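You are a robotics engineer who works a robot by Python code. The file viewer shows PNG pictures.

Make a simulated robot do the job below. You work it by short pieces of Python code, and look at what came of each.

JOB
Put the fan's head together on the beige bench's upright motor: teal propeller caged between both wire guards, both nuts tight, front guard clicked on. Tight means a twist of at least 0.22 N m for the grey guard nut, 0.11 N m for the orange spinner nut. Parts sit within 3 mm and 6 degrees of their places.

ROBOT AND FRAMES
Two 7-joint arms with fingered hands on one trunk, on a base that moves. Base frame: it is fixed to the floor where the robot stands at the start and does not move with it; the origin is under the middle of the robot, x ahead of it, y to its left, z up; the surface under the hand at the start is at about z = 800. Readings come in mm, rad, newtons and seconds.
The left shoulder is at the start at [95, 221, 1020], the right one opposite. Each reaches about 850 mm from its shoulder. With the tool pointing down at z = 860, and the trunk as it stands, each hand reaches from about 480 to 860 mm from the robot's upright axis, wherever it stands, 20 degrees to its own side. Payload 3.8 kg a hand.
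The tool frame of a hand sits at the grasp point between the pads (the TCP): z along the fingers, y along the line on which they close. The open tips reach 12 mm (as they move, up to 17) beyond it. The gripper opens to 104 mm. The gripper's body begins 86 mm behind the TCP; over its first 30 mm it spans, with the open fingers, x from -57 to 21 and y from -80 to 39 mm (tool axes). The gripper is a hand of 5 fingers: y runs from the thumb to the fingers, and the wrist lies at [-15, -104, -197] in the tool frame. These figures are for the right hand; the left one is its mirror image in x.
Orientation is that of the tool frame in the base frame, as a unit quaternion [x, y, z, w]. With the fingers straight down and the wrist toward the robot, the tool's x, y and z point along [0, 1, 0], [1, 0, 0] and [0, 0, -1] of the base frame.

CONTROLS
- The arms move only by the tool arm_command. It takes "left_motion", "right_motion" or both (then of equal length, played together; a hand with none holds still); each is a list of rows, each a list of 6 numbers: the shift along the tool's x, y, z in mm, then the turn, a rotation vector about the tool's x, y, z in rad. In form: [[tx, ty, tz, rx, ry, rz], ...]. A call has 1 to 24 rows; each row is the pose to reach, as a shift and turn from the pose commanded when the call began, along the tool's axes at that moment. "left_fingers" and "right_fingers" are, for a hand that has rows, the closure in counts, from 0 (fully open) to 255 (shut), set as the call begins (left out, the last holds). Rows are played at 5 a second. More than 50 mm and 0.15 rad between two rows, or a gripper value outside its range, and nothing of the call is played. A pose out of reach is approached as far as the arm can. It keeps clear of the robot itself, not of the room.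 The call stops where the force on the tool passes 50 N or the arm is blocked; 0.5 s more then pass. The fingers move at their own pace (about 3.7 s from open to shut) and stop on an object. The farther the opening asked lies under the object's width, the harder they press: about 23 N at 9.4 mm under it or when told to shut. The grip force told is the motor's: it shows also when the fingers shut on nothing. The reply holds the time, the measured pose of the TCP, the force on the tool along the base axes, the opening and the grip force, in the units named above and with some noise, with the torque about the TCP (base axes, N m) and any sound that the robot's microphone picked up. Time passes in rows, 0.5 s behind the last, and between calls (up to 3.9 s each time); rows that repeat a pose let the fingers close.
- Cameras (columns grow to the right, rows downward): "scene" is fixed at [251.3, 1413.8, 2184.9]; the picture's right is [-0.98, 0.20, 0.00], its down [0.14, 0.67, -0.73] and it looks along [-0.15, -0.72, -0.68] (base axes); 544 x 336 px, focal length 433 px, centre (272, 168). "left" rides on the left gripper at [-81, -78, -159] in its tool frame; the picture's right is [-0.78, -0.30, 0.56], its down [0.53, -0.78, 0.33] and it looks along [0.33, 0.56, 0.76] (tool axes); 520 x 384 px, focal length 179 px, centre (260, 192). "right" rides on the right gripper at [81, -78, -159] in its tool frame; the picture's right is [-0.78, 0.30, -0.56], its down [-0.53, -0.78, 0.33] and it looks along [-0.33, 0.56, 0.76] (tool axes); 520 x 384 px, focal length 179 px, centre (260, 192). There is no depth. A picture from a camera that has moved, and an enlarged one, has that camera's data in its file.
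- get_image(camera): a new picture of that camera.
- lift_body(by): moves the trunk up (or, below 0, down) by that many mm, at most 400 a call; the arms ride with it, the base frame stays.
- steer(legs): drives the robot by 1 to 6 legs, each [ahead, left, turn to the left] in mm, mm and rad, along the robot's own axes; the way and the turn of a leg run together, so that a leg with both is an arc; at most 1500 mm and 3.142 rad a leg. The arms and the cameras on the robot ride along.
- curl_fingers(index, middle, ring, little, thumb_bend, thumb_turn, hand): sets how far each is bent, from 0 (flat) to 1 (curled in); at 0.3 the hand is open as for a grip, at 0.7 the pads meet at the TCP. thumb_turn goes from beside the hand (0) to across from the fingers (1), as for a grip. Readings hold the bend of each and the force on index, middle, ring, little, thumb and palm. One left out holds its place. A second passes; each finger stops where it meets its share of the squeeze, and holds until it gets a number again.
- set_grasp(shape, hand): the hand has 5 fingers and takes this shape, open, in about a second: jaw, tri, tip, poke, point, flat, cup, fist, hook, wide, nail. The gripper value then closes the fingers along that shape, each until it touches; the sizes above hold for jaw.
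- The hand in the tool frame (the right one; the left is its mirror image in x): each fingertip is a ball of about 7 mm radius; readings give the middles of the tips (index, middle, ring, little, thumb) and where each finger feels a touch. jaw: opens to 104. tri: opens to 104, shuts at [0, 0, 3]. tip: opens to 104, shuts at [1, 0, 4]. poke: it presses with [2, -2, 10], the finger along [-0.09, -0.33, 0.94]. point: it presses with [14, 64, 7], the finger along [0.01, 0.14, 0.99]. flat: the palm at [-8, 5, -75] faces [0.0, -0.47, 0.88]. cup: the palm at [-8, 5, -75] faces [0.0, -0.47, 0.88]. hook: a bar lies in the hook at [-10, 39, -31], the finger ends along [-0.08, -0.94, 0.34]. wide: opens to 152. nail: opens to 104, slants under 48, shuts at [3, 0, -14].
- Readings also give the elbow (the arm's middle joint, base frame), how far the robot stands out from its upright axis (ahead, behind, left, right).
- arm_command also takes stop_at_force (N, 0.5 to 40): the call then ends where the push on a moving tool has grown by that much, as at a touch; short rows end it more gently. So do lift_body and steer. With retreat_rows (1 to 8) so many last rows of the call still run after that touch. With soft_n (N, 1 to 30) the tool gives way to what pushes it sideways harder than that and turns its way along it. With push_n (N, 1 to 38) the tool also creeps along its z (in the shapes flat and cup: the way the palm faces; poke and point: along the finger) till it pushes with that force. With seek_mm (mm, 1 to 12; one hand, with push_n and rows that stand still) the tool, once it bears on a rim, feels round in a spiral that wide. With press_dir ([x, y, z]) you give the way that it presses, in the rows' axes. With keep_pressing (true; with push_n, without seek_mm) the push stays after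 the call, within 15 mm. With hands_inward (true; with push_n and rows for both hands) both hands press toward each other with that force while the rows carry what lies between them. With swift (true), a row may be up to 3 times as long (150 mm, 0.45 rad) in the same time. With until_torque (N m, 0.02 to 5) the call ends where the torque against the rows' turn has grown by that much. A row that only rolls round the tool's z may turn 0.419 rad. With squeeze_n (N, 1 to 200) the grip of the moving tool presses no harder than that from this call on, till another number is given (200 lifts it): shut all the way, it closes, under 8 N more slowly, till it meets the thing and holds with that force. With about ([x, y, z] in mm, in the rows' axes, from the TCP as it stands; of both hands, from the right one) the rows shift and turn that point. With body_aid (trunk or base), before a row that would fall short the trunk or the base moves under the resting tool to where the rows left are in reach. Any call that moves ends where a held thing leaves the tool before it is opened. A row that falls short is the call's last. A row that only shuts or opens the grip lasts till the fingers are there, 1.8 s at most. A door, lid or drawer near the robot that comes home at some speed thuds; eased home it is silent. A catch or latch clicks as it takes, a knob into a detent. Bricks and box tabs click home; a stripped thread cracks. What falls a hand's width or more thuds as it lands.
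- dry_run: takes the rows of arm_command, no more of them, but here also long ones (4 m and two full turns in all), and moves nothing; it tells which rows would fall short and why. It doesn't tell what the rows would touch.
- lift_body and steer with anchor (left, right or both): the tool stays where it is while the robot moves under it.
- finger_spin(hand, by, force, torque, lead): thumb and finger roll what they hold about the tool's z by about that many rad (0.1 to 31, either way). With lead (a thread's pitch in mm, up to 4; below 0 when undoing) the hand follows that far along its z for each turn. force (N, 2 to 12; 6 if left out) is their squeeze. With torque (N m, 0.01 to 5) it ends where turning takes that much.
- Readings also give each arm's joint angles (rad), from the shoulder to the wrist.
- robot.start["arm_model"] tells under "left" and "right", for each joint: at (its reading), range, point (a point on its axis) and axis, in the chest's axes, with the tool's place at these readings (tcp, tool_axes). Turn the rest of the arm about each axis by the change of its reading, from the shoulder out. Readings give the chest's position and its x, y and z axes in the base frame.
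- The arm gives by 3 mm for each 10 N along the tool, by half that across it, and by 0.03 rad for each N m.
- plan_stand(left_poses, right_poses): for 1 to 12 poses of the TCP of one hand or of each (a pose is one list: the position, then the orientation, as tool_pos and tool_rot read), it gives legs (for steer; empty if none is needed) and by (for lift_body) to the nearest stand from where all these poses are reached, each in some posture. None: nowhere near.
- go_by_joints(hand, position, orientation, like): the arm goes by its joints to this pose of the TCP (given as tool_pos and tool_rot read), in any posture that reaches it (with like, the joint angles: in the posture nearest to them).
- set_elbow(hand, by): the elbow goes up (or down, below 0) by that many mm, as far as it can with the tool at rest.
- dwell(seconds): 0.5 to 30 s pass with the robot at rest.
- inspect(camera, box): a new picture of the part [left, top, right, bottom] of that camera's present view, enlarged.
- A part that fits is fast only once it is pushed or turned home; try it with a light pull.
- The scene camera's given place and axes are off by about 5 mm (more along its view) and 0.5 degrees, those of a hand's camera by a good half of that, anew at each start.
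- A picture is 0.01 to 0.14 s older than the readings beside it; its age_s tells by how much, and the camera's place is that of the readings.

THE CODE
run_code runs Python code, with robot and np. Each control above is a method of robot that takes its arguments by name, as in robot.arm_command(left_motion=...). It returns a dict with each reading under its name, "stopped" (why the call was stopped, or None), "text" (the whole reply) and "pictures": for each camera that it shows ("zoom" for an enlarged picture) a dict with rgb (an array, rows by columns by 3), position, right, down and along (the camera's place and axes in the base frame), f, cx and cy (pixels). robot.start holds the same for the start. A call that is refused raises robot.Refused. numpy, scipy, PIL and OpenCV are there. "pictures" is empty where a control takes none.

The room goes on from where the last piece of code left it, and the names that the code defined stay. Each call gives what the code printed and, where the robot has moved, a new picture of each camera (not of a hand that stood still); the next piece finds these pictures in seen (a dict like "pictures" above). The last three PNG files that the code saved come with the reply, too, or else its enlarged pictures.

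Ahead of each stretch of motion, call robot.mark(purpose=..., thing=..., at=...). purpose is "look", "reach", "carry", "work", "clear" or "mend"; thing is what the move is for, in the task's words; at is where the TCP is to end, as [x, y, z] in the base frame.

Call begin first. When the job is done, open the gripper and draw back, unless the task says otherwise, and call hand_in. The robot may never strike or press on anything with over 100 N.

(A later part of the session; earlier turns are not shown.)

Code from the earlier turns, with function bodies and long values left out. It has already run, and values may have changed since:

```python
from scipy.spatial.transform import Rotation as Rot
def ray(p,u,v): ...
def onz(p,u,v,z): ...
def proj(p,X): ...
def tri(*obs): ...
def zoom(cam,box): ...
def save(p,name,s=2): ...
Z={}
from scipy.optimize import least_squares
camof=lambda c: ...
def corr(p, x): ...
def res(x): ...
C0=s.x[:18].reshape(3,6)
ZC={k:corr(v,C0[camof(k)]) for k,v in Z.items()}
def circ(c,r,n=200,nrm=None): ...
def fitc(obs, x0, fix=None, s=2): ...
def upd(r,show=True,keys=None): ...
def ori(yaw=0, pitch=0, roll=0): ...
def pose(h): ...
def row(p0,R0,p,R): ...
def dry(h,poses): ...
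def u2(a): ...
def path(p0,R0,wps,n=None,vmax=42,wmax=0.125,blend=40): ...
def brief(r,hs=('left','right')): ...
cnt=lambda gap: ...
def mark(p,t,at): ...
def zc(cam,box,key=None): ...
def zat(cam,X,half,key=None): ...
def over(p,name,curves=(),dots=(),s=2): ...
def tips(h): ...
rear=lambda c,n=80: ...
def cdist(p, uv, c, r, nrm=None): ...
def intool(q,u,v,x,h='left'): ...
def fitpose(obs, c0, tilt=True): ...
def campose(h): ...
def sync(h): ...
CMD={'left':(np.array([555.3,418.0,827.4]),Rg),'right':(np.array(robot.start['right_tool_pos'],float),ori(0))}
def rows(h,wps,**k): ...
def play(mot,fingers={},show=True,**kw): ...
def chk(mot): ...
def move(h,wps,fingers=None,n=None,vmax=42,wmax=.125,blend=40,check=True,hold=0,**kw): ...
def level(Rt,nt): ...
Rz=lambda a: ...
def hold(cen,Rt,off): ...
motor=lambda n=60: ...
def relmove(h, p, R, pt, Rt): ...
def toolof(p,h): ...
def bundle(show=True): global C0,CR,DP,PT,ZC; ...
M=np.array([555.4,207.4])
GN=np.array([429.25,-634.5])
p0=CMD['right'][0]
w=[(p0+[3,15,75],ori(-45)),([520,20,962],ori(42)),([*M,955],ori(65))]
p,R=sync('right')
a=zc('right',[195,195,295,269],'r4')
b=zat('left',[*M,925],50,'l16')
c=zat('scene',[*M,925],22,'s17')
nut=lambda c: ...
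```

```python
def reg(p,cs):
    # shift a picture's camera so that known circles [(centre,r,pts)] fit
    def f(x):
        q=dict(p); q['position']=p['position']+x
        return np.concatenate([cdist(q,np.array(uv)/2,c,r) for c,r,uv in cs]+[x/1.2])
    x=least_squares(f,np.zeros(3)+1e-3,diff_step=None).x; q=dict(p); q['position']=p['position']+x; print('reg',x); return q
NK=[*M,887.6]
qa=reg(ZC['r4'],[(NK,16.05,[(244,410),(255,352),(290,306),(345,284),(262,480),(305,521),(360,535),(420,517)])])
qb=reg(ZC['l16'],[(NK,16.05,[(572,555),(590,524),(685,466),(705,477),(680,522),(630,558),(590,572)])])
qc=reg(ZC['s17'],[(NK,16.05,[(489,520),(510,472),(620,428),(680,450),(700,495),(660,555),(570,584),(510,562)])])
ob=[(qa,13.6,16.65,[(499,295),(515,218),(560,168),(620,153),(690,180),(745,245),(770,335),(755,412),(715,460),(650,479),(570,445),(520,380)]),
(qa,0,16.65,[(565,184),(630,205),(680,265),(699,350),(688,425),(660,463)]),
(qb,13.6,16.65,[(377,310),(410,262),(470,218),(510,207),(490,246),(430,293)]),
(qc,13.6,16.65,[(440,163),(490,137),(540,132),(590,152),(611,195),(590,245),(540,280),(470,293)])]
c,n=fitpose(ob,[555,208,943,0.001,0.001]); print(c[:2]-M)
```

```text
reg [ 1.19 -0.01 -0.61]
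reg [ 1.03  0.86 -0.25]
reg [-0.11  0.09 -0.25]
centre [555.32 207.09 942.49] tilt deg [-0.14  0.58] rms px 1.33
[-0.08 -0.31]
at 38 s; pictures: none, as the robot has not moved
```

```python
p0,R0=CMD['right']
r=move('right',[(p0+[0.1,0.3,-52],R0)],n=5)
p,R=sync('right'); print(p)
a=zc('right',[195,195,295,269],'r5'); b=zat('left',[*M,900],43,'l17'); c=zat('scene',[*M,900],18,'s18')
for q,nm in((a,'a'),(b,'b'),(c,'c')):
    if nm=='b': q=dict(q); q['position']=qb['position']
    over(q,nm+'.png',nut(np.array([*M,890.5]))+motor()[2:]+[circ([*M,874.9],36.1,50)])
```

```text
rows 5 stopped None
t: 39.9
right_tool_pos: [555.1, 207.6, 902.5]
right_tool_rot: [0.216, 0.976, -0.001, -0.001]
right_ft_force: [0.1, 0.0, 0.0]
right_wrist_torque: [0.02, -0.01, 0.01]
right_finger_gap: 40.4
right_gripper_force: 12.0
right_shape: tip
right_bend: [0.54, 1.0, 1.0, 1.0, 0.55, 1.0]
right_finger forces: [11.4, 0.0, 0.0, 0.1, 11.3, 0.0]
right_fingertips: [[-0.2, 27.5, 3.9], [-8.6, -2.1, -58.0], [-26.2, -4.6, -66.0], [-36.9, -5.9, -70.7], [0.8, -28.5, 3.2]]
right_touch: [[0.4, 23.9, 3.9], -, -, -, [-0.7, -23.6, 2.9]]
right_joint angles: [1.934, -0.019, -1.401, 1.194, 1.511, -1.108, 0.091]
right_elbow: [385.9, -187.5, 1041.5]
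right joints allow a turn about the tool's z of: [1.396, -0.698]
trunk travel left (down, up): [-115.0, 341.0]
robot x, y, heading: [-1.6, 2.2, -0.001]
chest position: [56.9, 0.3, 1031.9]
right meas-cmd [-0.4 -0.1 -0.5] [-0.09  0.14  0.04]
[555.16 206.2  902.49]
at 40 s; pictures: scene, right, a.png, b.png, c.png
```

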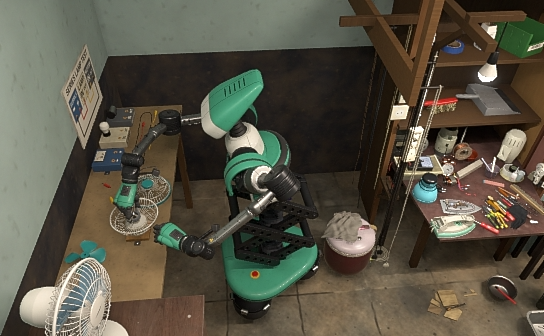

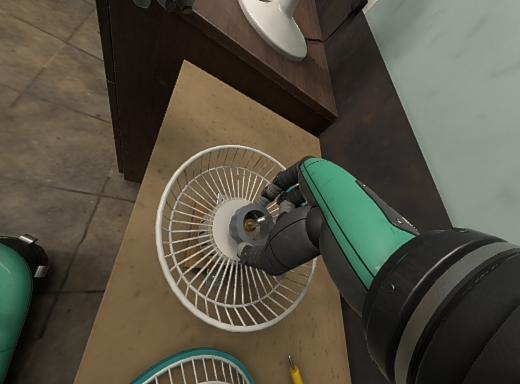

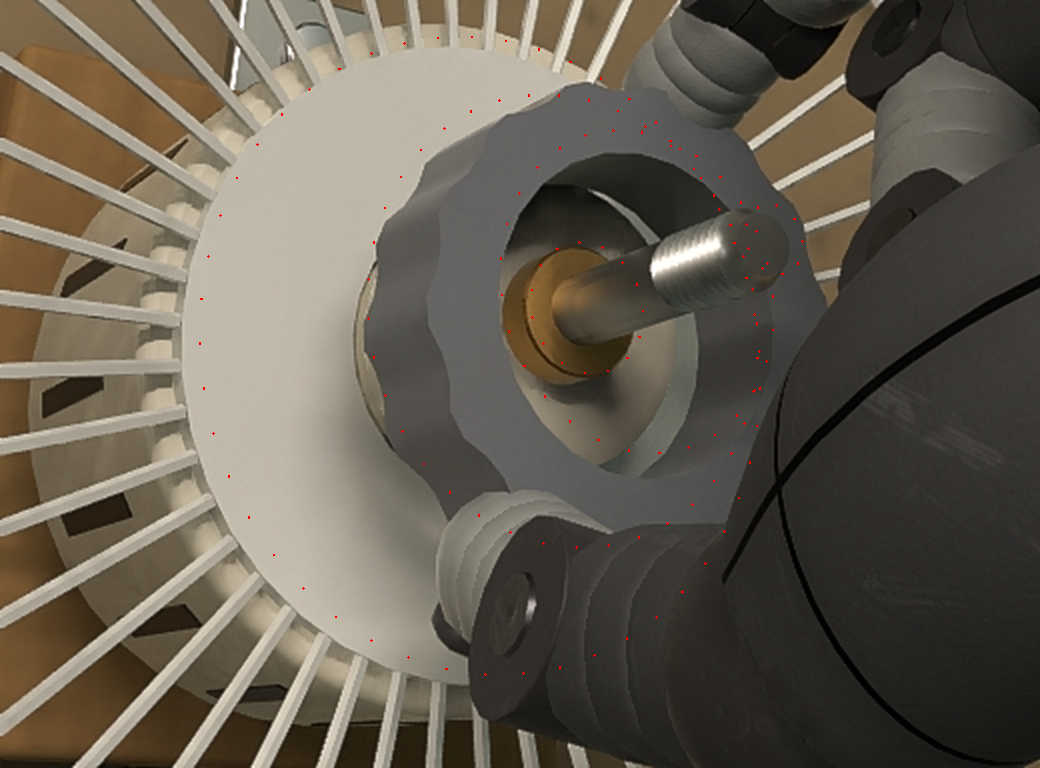

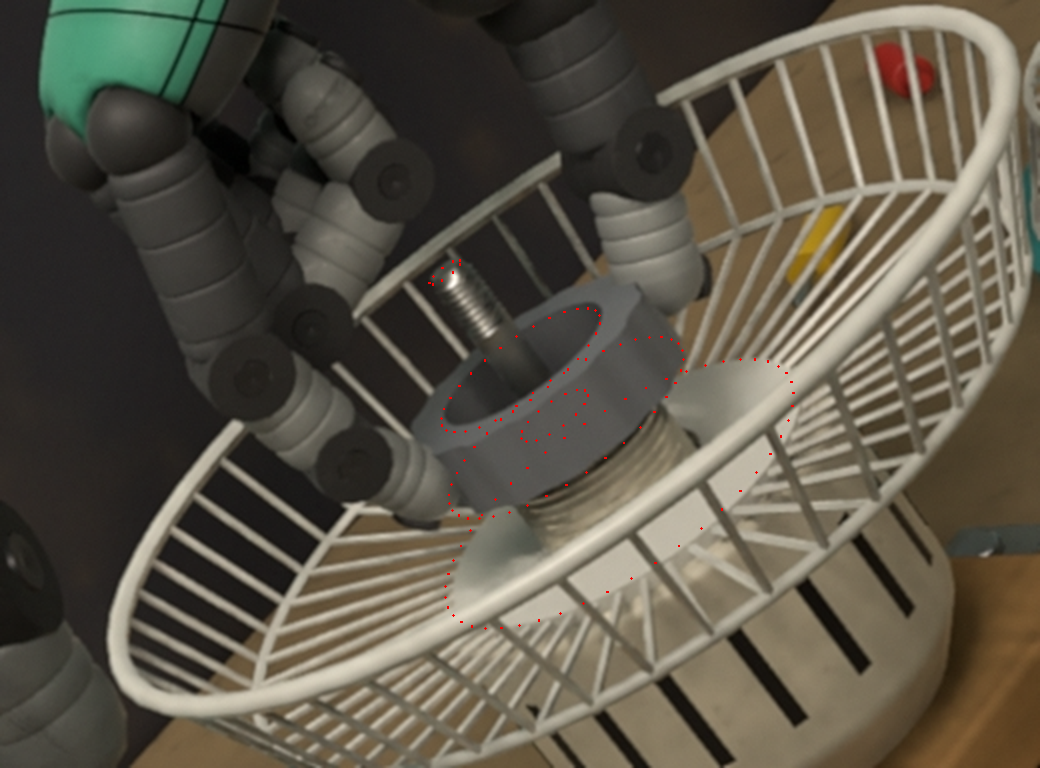

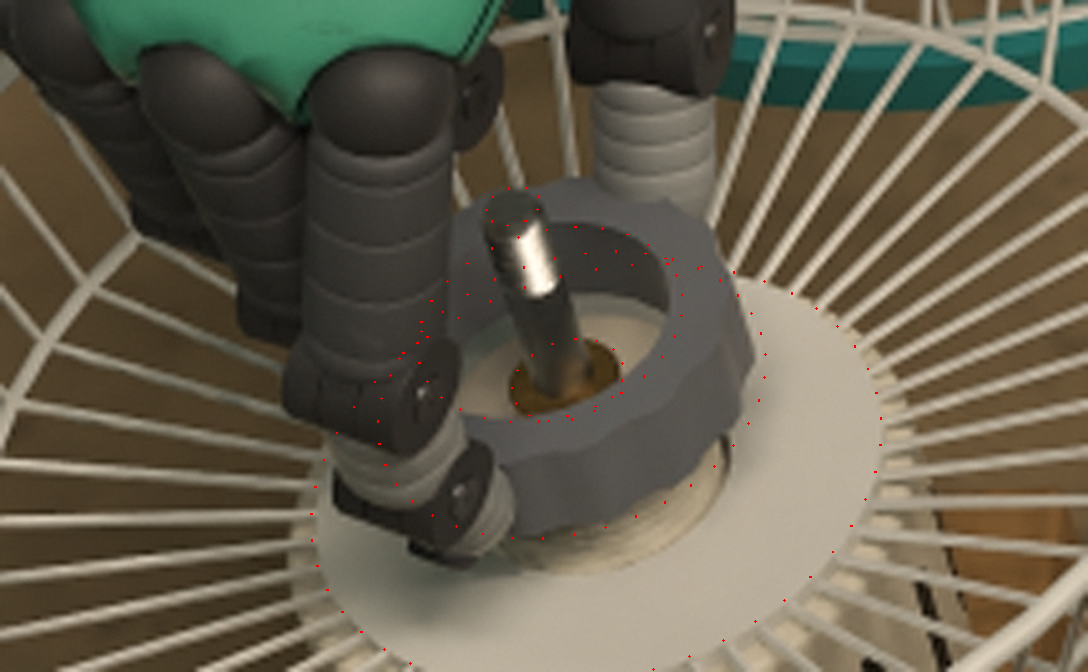

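```python
qa=reg(ZC['r5'],[([*M,893.05],6.95,[(525,305),(540,263),(575,248),(545,360),(580,375),(620,360)]),([*M,926.5],3.3,[(789,252),(778,219),(775,283)])])
qb=dict(ZC['l17']); qb['position']=ZC['l16']['position']+[1.03,.86,-.25]
qc=dict(ZC['s18']); qc['position']=qc['position']+[-.11,.09,-.25]
ob=[(qa,13.6,16.65,[(499,295),(515,218),(560,168),(620,153),(690,180),(770,335),(755,412),(715,460),(650,479),(570,445),(520,380)]),
(qa,0,16.65,[(565,184),(630,205),(699,350),(688,425),(660,463)]),
(qb,13.6,16.65,[(443,422),(465,378),(540,320),(590,303),(585,338),(510,402)]),
(qc,13.6,16.65,[(570,222),(630,236),(669,295),(645,360),(590,402),(520,420),(470,414)])]
c,n=fitpose(ob,[555,208,890,0.001,0.001]); d=M-c[:2]; print(d)
assert np.linalg.norm(d)<2.5
p0,R0=CMD['right']
mark('carry','grey guard nut',[*M,898])
r=move('right',[(p0+[*d,-.5],R0),(p0+[*d,-8],R0)],n=5,blend=1,stop_at_force=3)
p,R=sync('right'); print(p)
b=zat('left',[*M,900],43,'l18'); c=zat('scene',[*M,900],18,'s19')
for q,nm in((b,'b'),(c,'c')):
    if nm=='b': q=dict(q); q['position']=qb['position']
    over(q,nm+'.png',nut(np.array([*M,p[2]-13]))+motor()[2:])
```

```text
reg [-0.02  0.21  1.6 ]
centre [556.61 205.68 889.93] tilt deg [0.26 0.52] rms px 1.68
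[-1.21  1.72]
rows 5 stopped None
t: 41.2
right_tool_pos: [553.2, 211.3, 895.7]
right_tool_rot: [0.216, 0.976, -0.001, -0.001]
right_ft_force: [0.5, -0.6, 0.0]
right_wrist_torque: [0.0, 0.04, 0.01]
right_finger_gap: 40.4
right_gripper_force: 11.9
right_shape: tip
right_bend: [0.54, 1.0, 1.0, 1.0, 0.55, 1.0]
right_finger forces: [11.2, 0.0, 0.0, 0.1, 11.6, 0.1]
right_fingertips: [[-0.2, 27.5, 3.9], [-8.6, -2.1, -58.0], [-26.2, -4.6, -66.0], [-36.9, -5.9, -70.7], [0.8, -28.5, 3.2]]
right_touch: [[1.1, 22.8, 4.6], -, -, -, [-1.1, -24.3, 3.4]]
right_joint angles: [1.923, -0.024, -1.407, 1.196, 1.501, -1.098, 0.098]
right_elbow: [383.0, -185.2, 1040.5]
right joints allow a turn about the tool's z of: [1.396, -0.698]
trunk travel left (down, up): [-115.0, 341.0]
robot x, y, heading: [-1.6, 2.2, -0.001]
chest position: [57.0, 0.2, 1031.9]
right meas-cmd [-1.09  1.88  0.7 ] [-0.09  0.14  0.04]
[554.47 209.18 895.71]
at 41 s; pictures: scene, right, b.png, c.png
```

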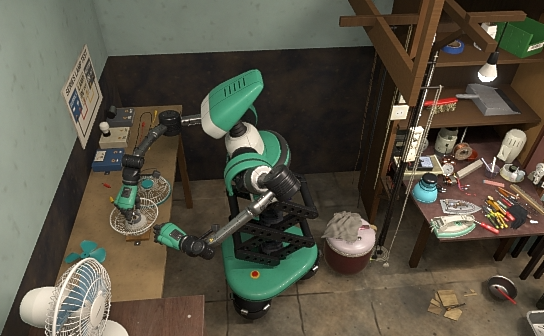

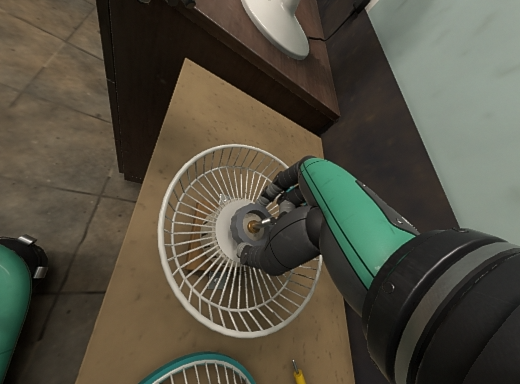

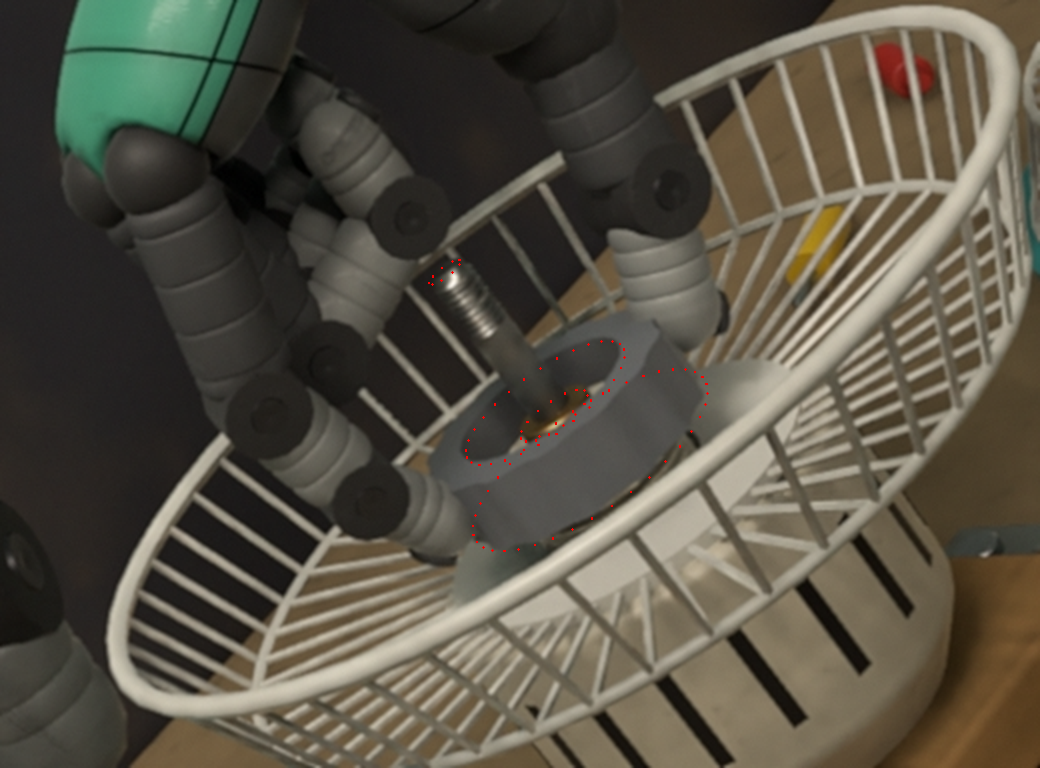

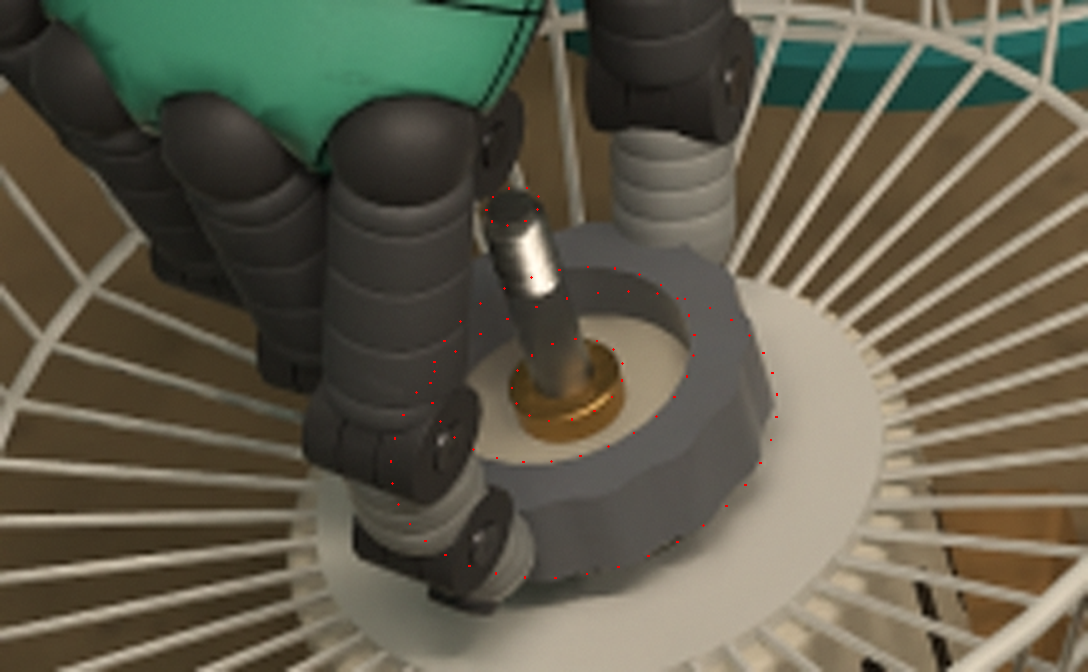

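```python
def intool2(q,u,v,x,p,R):
    o,d=ray(q,u/2,v/2); o=R.inv().apply(o-p); d=R.inv().apply(d); return o+d*(x-o[0])/d[0]
q=dict(ZC['l18']); q['position']=qb['position']
p=np.array([554.4,208.6,895.6])
for nm,u,v,x in[('mid PIP',330,362,-.5),('mid DIP',410,216,-1),('idx PIP',268,418,8.5),('idx DIP',371,502,7.5),('th IP',670,188,9)]: print(nm,intool2(q,u,v,x,p,R))
print('shaft top',R.inv().apply(np.array([*M,926.5])-p))
p2,R2=toolof(Z['r2p'],'right')
for nm,u,v,x in[('mid PIP',922,378,-.5),('mid DIP',843,617,-1)]: print('relaxed',nm,intool2(ZC['r2p'],u,v,x,p2,R2))
a=zc('right',[215,185,315,259],'r6'); over(a,'a.png')
```

```text
mid PIP [ -0.5   24.77 -32.76]
mid DIP [ -1.    -1.91 -42.99]
idx PIP [  8.5   40.47 -35.02]
idx DIP [  7.5   35.7  -11.04]
th IP [  9.   -37.7  -18.99]
shaft top [ -1.35  -0.8  -30.9 ]
relaxed mid PIP [ -0.5   30.42 -34.35]
relaxed mid DIP [ -1.     3.84 -31.79]
at 41 s; pictures: a.png
```

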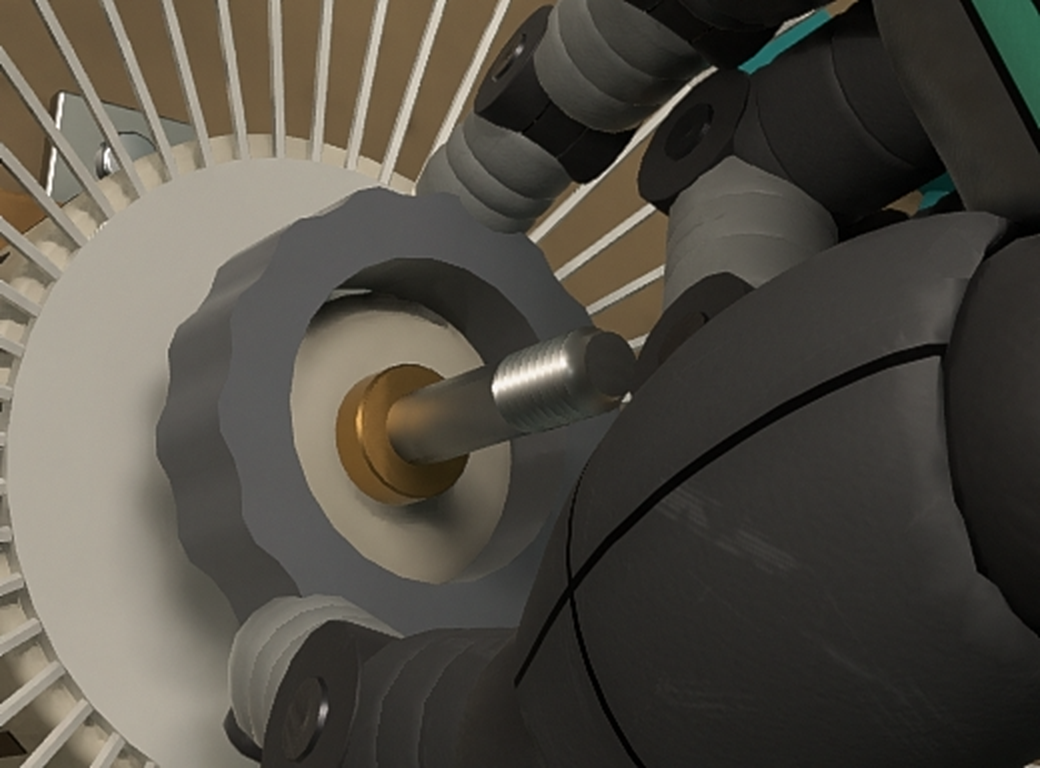

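```python
p0,R0=CMD['right']
mark('carry','grey guard nut',[*M,891])
r=move('right',[(p0+[0,0,-5],R0)],n=4,stop_at_force=2)
p,R=sync('right'); print(p)
def look(k,zb):
    b=zc('left',BL,'l'+k); c=zc('scene',BS,'s'+k)
    b['position']=LP; c['position']=c['position']+[-.11,.09,-.25]
    over(b,'b.png',nut(np.array([*M,zb]))+motor()[2:]); over(c,'c.png',nut(np.array([*M,zb]))+motor()[2:])
LP=qb['position']
u,v=proj(corr(robot.get_image(camera='left')['pictures']['left'],C0[1]),[*M,900]); BL=[u-43,v-32,u+43,v+32]
u,v=proj(corr(robot.get_image(camera='scene')['pictures']['scene'],C0[0]),[*M,900]); BS=[u-18,v-11,u+18,v+11]
look('20',879)
```

```text
rows 4 stopped stopped in row 4 (right hand): the force on the tool changed by as much as was asked; the commanded pose now lies on the row's line, as far along as the tool got
t: 42.6
right_tool_pos: [553.0, 209.4, 893.6]
right_tool_rot: [0.216, 0.976, -0.001, -0.002]
right_ft_force: [-0.5, -1.8, -1.0]
right_wrist_torque: [-0.05, 0.03, -0.01]
right_finger_gap: 40.4
right_gripper_force: 11.8
right_shape: tip
right_bend: [0.55, 1.0, 1.0, 1.0, 0.54, 1.0]
right_finger forces: [10.3, 0.6, 0.1, 0.0, 12.2, 0.0]
right_fingertips: [[0.6, 26.2, 3.8], [-8.7, -2.3, -59.1], [-26.2, -4.6, -66.0], [-36.9, -5.9, -70.7], [0.3, -30.4, 2.4]]
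right_touch: [[1.5, 21.9, 4.0], [-5.2, -1.1, -33.1], -, -, [-1.0, -24.5, 3.3]]
right_joint angles: [1.918, -0.024, -1.408, 1.197, 1.496, -1.096, 0.098]
right_elbow: [387.5, -183.7, 1037.1]
right joints allow a turn about the tool's z of: [1.396, -0.698]
trunk travel left (down, up): [-115.0, 341.0]
robot x, y, heading: [-1.6, 2.2, -0.001]
chest position: [57.0, -0.0, 1031.9]
stopped in row 4 (right hand): the force on the tool changed by as much as was asked; the commanded pose now lies on the row's line, as far along as the tool got
right meas-cmd [0. 0. 0.] [0. 0. 0.]
[554.05 210.5  892.89]
at 43 s; pictures: scene, right, b.png, c.png
```

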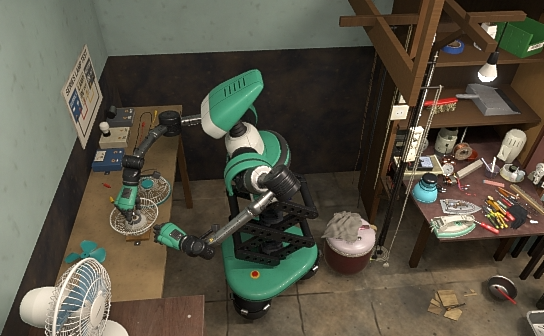

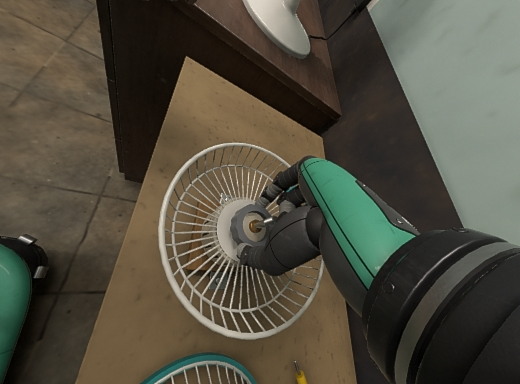

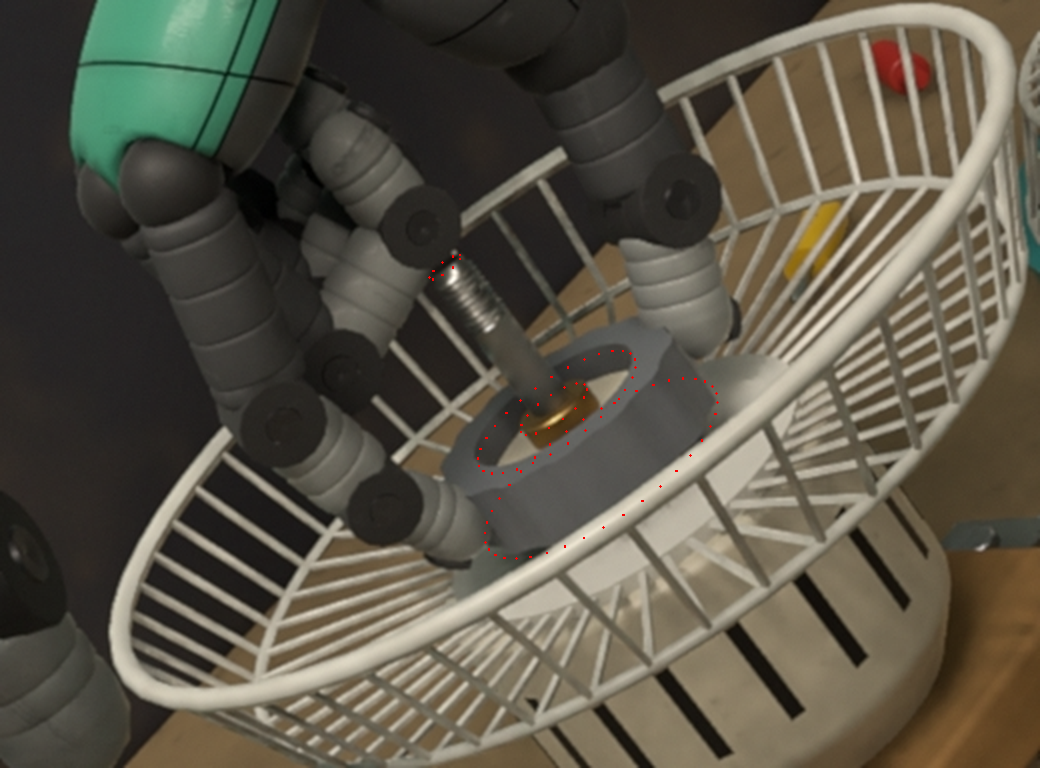

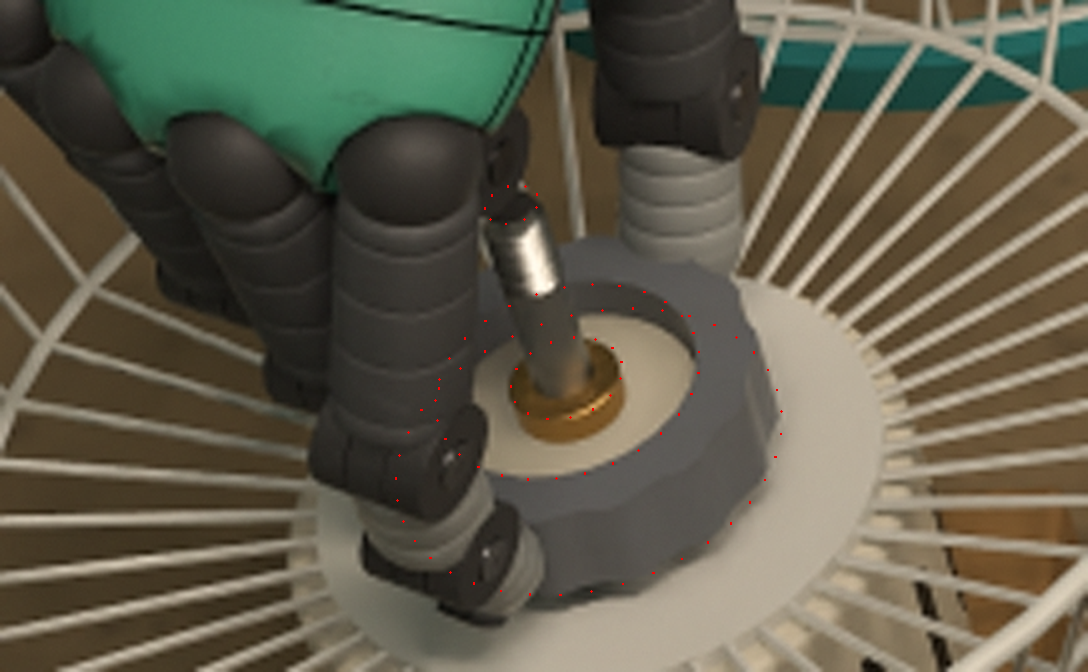

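```python
mark('work','grey guard nut',[*M,888.5])
rr=[[-0.5*f,-1.6*f,0,0,.14*f,0] for f in(.25,.75,1)]
chk({'right':rr})
r=play({'right':rr})
r=upd(robot.finger_spin(hand='right',by=6.28,force=6,torque=0.15,lead=2),False); brief(r,('right',)); CMD['right']=pose('right')
look('21',877.7)
```

```text
rows 3 stopped None
t: 43.4
right_tool_pos: [553.8, 208.6, 892.7]
right_tool_rot: [0.216, 0.974, 0.014, -0.069]
right_ft_force: [2.2, -0.6, 1.0]
right_wrist_torque: [0.03, 0.0, 0.02]
right_finger_gap: 39.7
right_gripper_force: 12.5
right_shape: tip
right_bend: [0.54, 1.0, 1.0, 1.0, 0.55, 1.0]
right_finger forces: [11.9, 0.0, 0.1, 0.0, 10.9, 0.0]
right_fingertips: [[0.0, 27.4, 4.1], [-8.7, -2.3, -59.1], [-24.5, -4.0, -66.5], [-36.9, -5.9, -70.7], [-0.2, -28.8, 3.2]]
right_touch: [[1.2, 23.0, 3.8], -, -, -, [-1.0, -24.5, 2.8]]
right_joint angles: [1.871, -0.028, -1.349, 1.124, 1.588, -1.122, 0.038]
right_elbow: [387.9, -183.6, 1025.4]
right joints allow a turn about the tool's z of: [1.396, -0.698]
trunk travel left (down, up): [-115.0, 341.0]
robot x, y, heading: [-1.6, 2.2, -0.001]
chest position: [57.1, 0.1, 1031.9]
right meas-cmd [ 1.02  0.86 -0.9 ] [-0.05 -0.14 -0.04]
t: 65.8
right_tool_pos: [553.3, 207.8, 890.6]
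right_tool_rot: [0.215, 0.974, 0.015, -0.07]
right_ft_force: [-0.1, 0.4, 0.8]
right_wrist_torque: [-0.01, 0.0, -0.03]
right_finger_gap: 43.6
right_gripper_force: 0.1
right_shape: tip
right_bend: [0.52, 0.96, 0.98, 0.99, 0.56, 1.0]
right_finger forces: [0.0, 0.1, 0.0, 0.0, 0.1, 0.0]
right_fingertips: [[8.8, 29.7, 4.8], [-8.6, -2.6, -52.2], [-25.7, -4.7, -59.9], [-36.4, -7.6, -64.3], [-10.0, -30.0, 3.0]]
right_joint angles: [1.864, -0.024, -1.349, 1.131, 1.587, -1.119, 0.038]
right_elbow: [385.1, -183.7, 1020.2]
trunk travel left (down, up): [-115.0, 341.0]
robot x, y, heading: [-1.6, 2.2, -0.001]
chest position: [56.9, 0.3, 1031.9]
fingers rolled: 6.283
strokes: 11
at 66 s; pictures: scene, right, b.png, c.png
```

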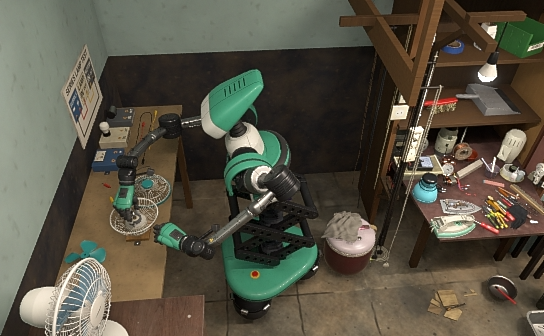

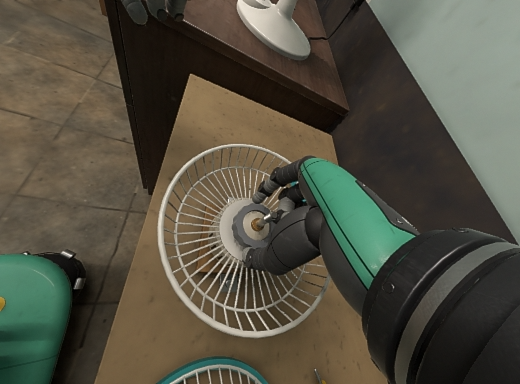

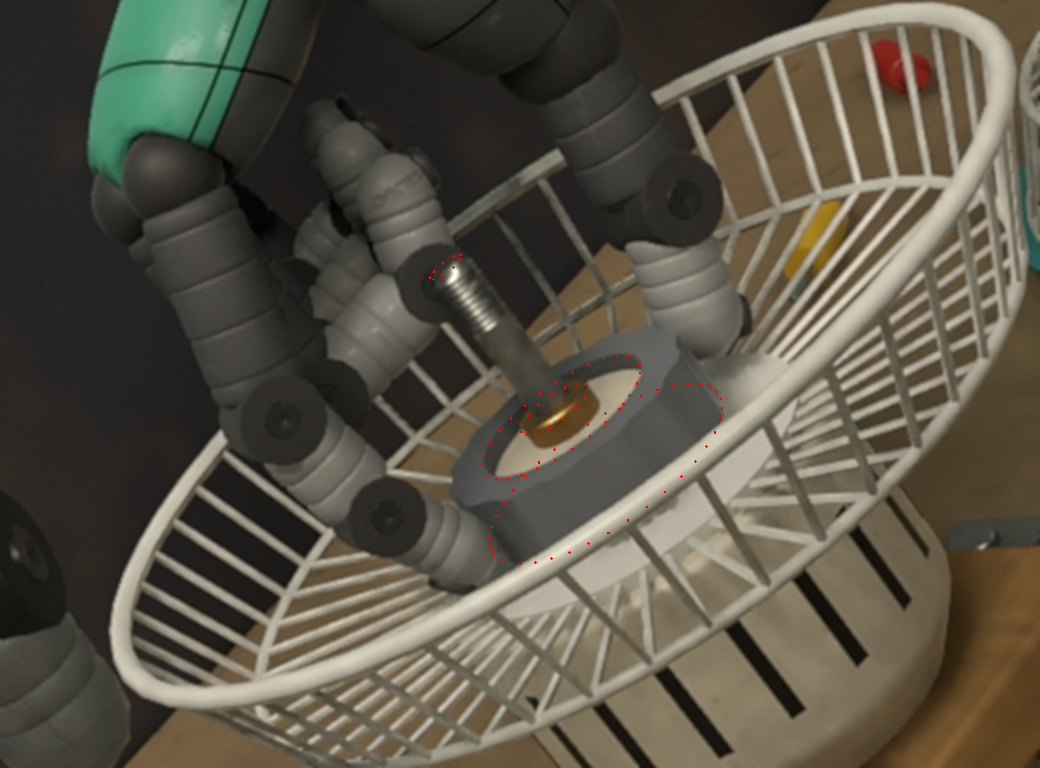

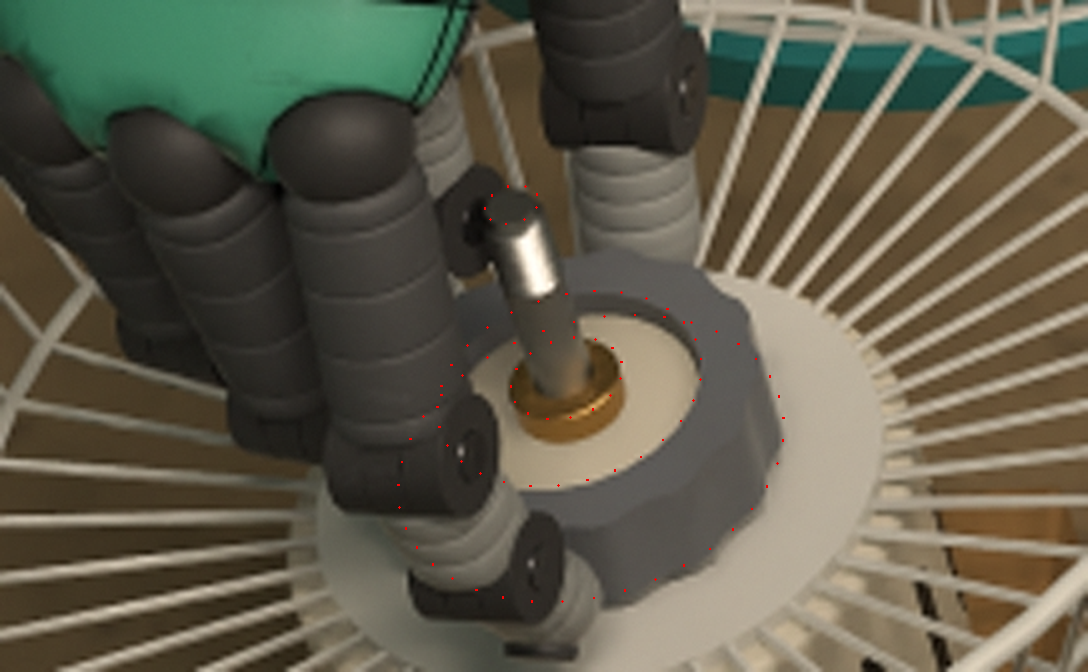

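```python
mark('work','grey guard nut',[*M,888.5])
r=upd(robot.finger_spin(hand='right',by=11,force=8,torque=0.32,lead=2),False); brief(r,('right',)); CMD['right']=pose('right')
look('22',874.8)
```

```text
t: 113.9
right_tool_pos: [552.5, 212.1, 886.9]
right_tool_rot: [0.465, 0.882, 0.01, -0.074]
right_ft_force: [0.5, -0.4, 2.1]
right_mean force: [0.15, -0.81, 1.52]
right_wrist_torque: [0.06, -0.1, -0.04]
right_finger_gap: 56.2
right_gripper_force: 0.0
right_shape: tip
right_bend: [0.47, 0.9, 0.96, 0.96, 0.49, 1.0]
right_finger forces: [2.3, 0.1, 0.0, 0.0, 0.0, 0.1]
right_fingertips: [[-0.6, 36.5, 2.8], [-9.1, -3.5, -42.2], [-25.6, -7.7, -56.2], [-36.3, -9.7, -62.0], [0.2, -35.5, 3.0]]
right_touch: [[2.1, 39.4, 11.3], -, -, -, -]
right_joint angles: [1.936, -0.03, -1.449, 1.271, 1.288, -1.173, 0.796]
right_elbow: [385.3, -184.1, 1042.1]
trunk travel left (down, up): [-115.0, 341.0]
robot x, y, heading: [-1.6, 2.2, -0.001]
chest position: [56.6, 0.1, 1031.9]
fingers rolled: 9.966
strokes: 17
stopped: the twist at the wrist rose to the torque asked for
at 114 s; pictures: scene, right, b.png, c.png
```

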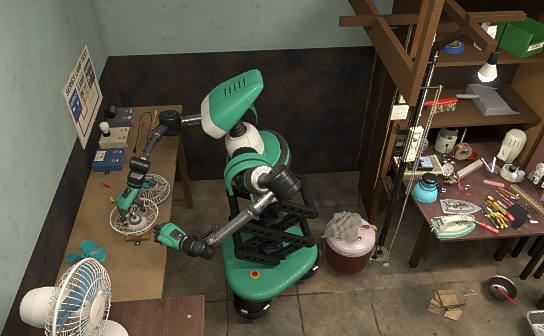

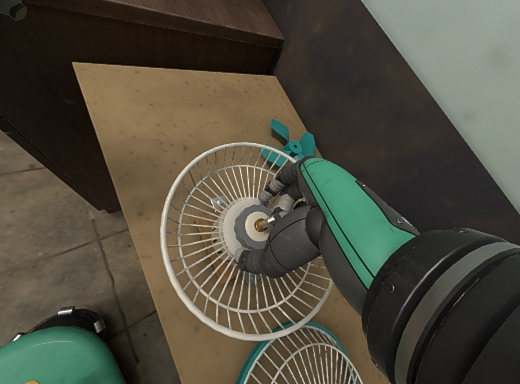

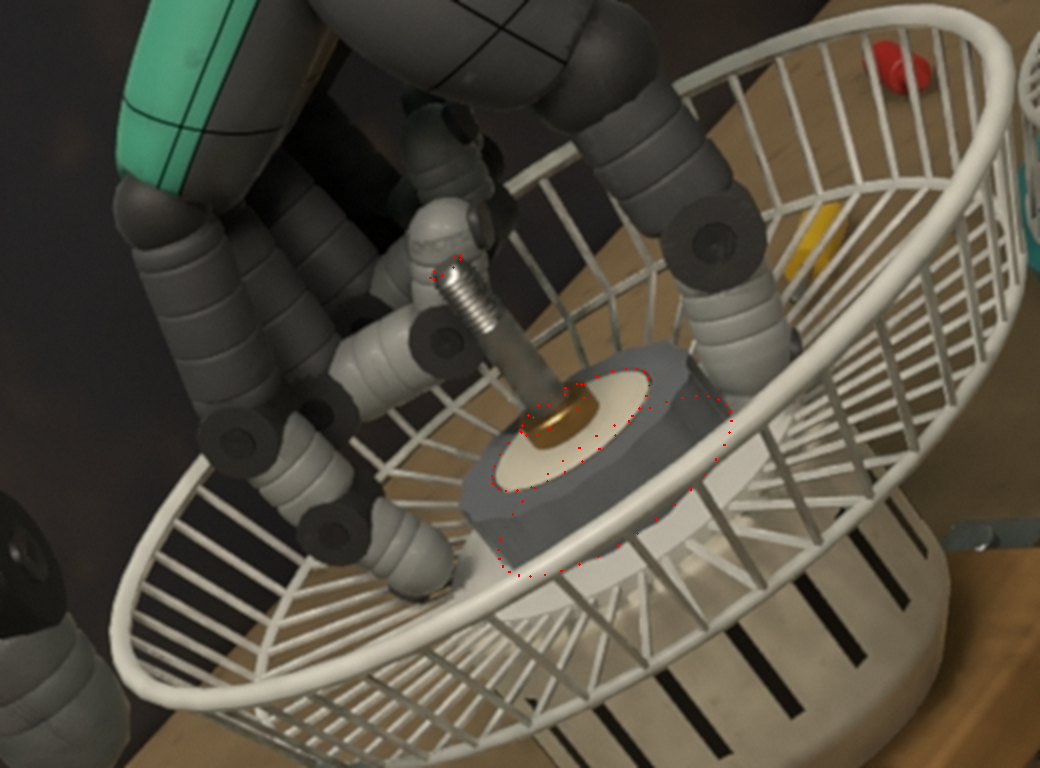

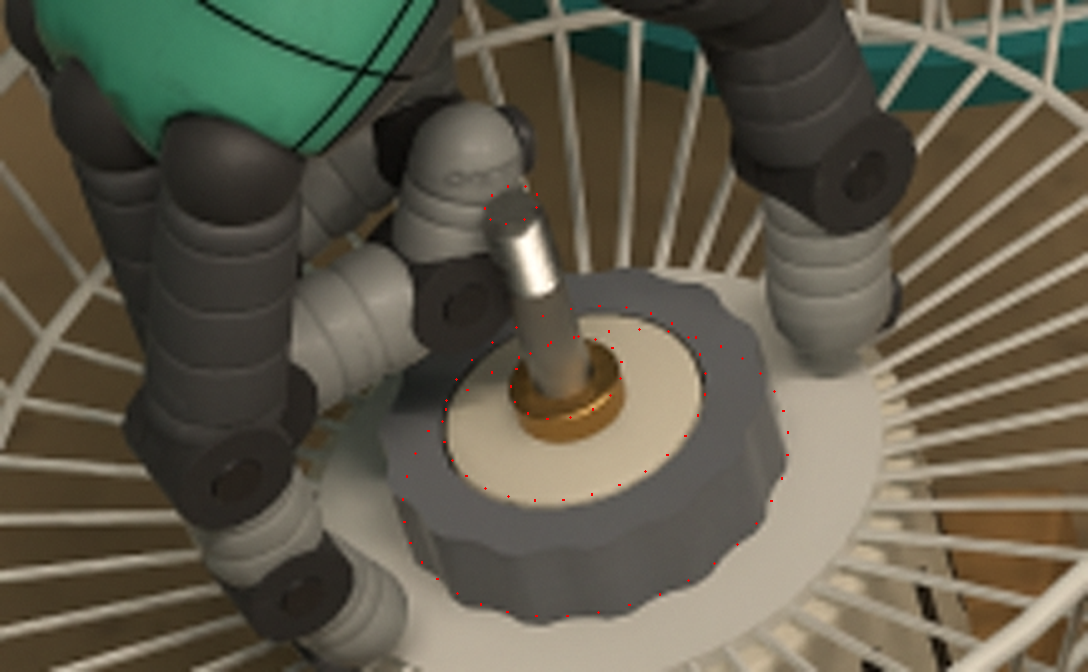

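```python
p,R=sync('right'); print(p,R.as_matrix())
a=zc('right',[205,190,305,264],'r7'); over(a,'a.png',motor()[1:],tips('right'))
```

```text
[551.92 210.33 887.23] [[-0.56  0.82 -0.12]
 [ 0.82  0.57  0.09]
 [ 0.14 -0.05 -0.99]]
at 114 s; pictures: a.png
```

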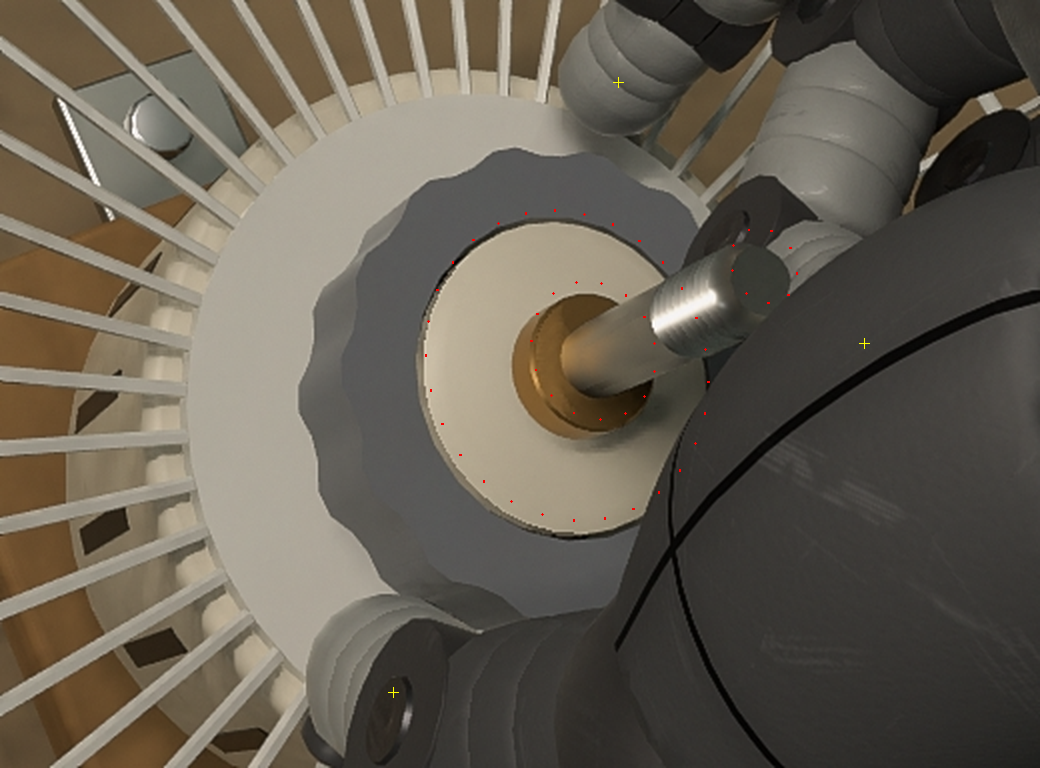

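```python
q=reg(ZC['r7'],[(NK,16.05,[(421,365),(440,283),(490,236),(550,221),(620,240),(665,275),(705,385),(440,455),(490,510),(570,536),(630,524)])])
pt=p+(q['position']-ZC['r7']['position']); print(pt)
Rt=ori(35)*Rot.from_rotvec([0,.14,0])
tgt=np.array([*M,884.8])-Rt.apply([-.6,0,3.5]); print(tgt-pt)
CMD['right']=(pt+[0,0,-.4],R)
mark('work','grey guard nut',tgt)
r=move('right',[(tgt,Rt)],n=2,show=False)
r=play({'right':[[0]*6]},{'right':255},squeeze_n=20)
look('23',874.8)
```

```text
reg [ 2.3   0.72 -2.14]
[554.22 211.06 885.09]
[ 1.12 -3.57  3.25]
rows 1 stopped None
t: 116.2
right_tool_pos: [552.2, 209.5, 890.3]
right_tool_rot: [0.459, 0.886, 0.03, -0.063]
right_ft_force: [0.6, 2.8, 0.6]
right_mean force: [0.28, 0.64, -0.04]
right_wrist_torque: [-0.02, 0.1, 0.05]
right_finger_gap: 39.1
right_gripper_force: 20.1
right_shape: tip
right_bend: [0.54, 0.96, 0.98, 1.0, 0.55, 1.0]
right_finger forces: [18.9, 0.6, 0.0, 0.0, 17.7, 0.2]
right_fingertips: [[0.1, 28.0, 4.5], [-8.9, -3.2, -52.2], [-25.0, -6.5, -59.7], [-36.0, -7.1, -67.0], [0.5, -26.7, 3.0]]
right_touch: [[-1.3, 24.0, 3.5], [-2.2, 0.4, -34.3], -, -, [-0.4, -22.9, 3.9]]
right_joint angles: [1.932, 0.009, -1.449, 1.335, 1.253, -1.141, 0.819]
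right_elbow: [385.3, -194.9, 1039.8]
right joints allow a turn about the tool's z of: [1.047, -1.396]
trunk travel left (down, up): [-115.0, 341.0]
robot x, y, heading: [-1.6, 2.3, -0.001]
chest position: [57.0, 0.6, 1031.9]
right meas-cmd [-3.14  2.01  1.95] [-0.17  0.2   0.25]
at 116 s; pictures: scene, right, b.png, c.png
```

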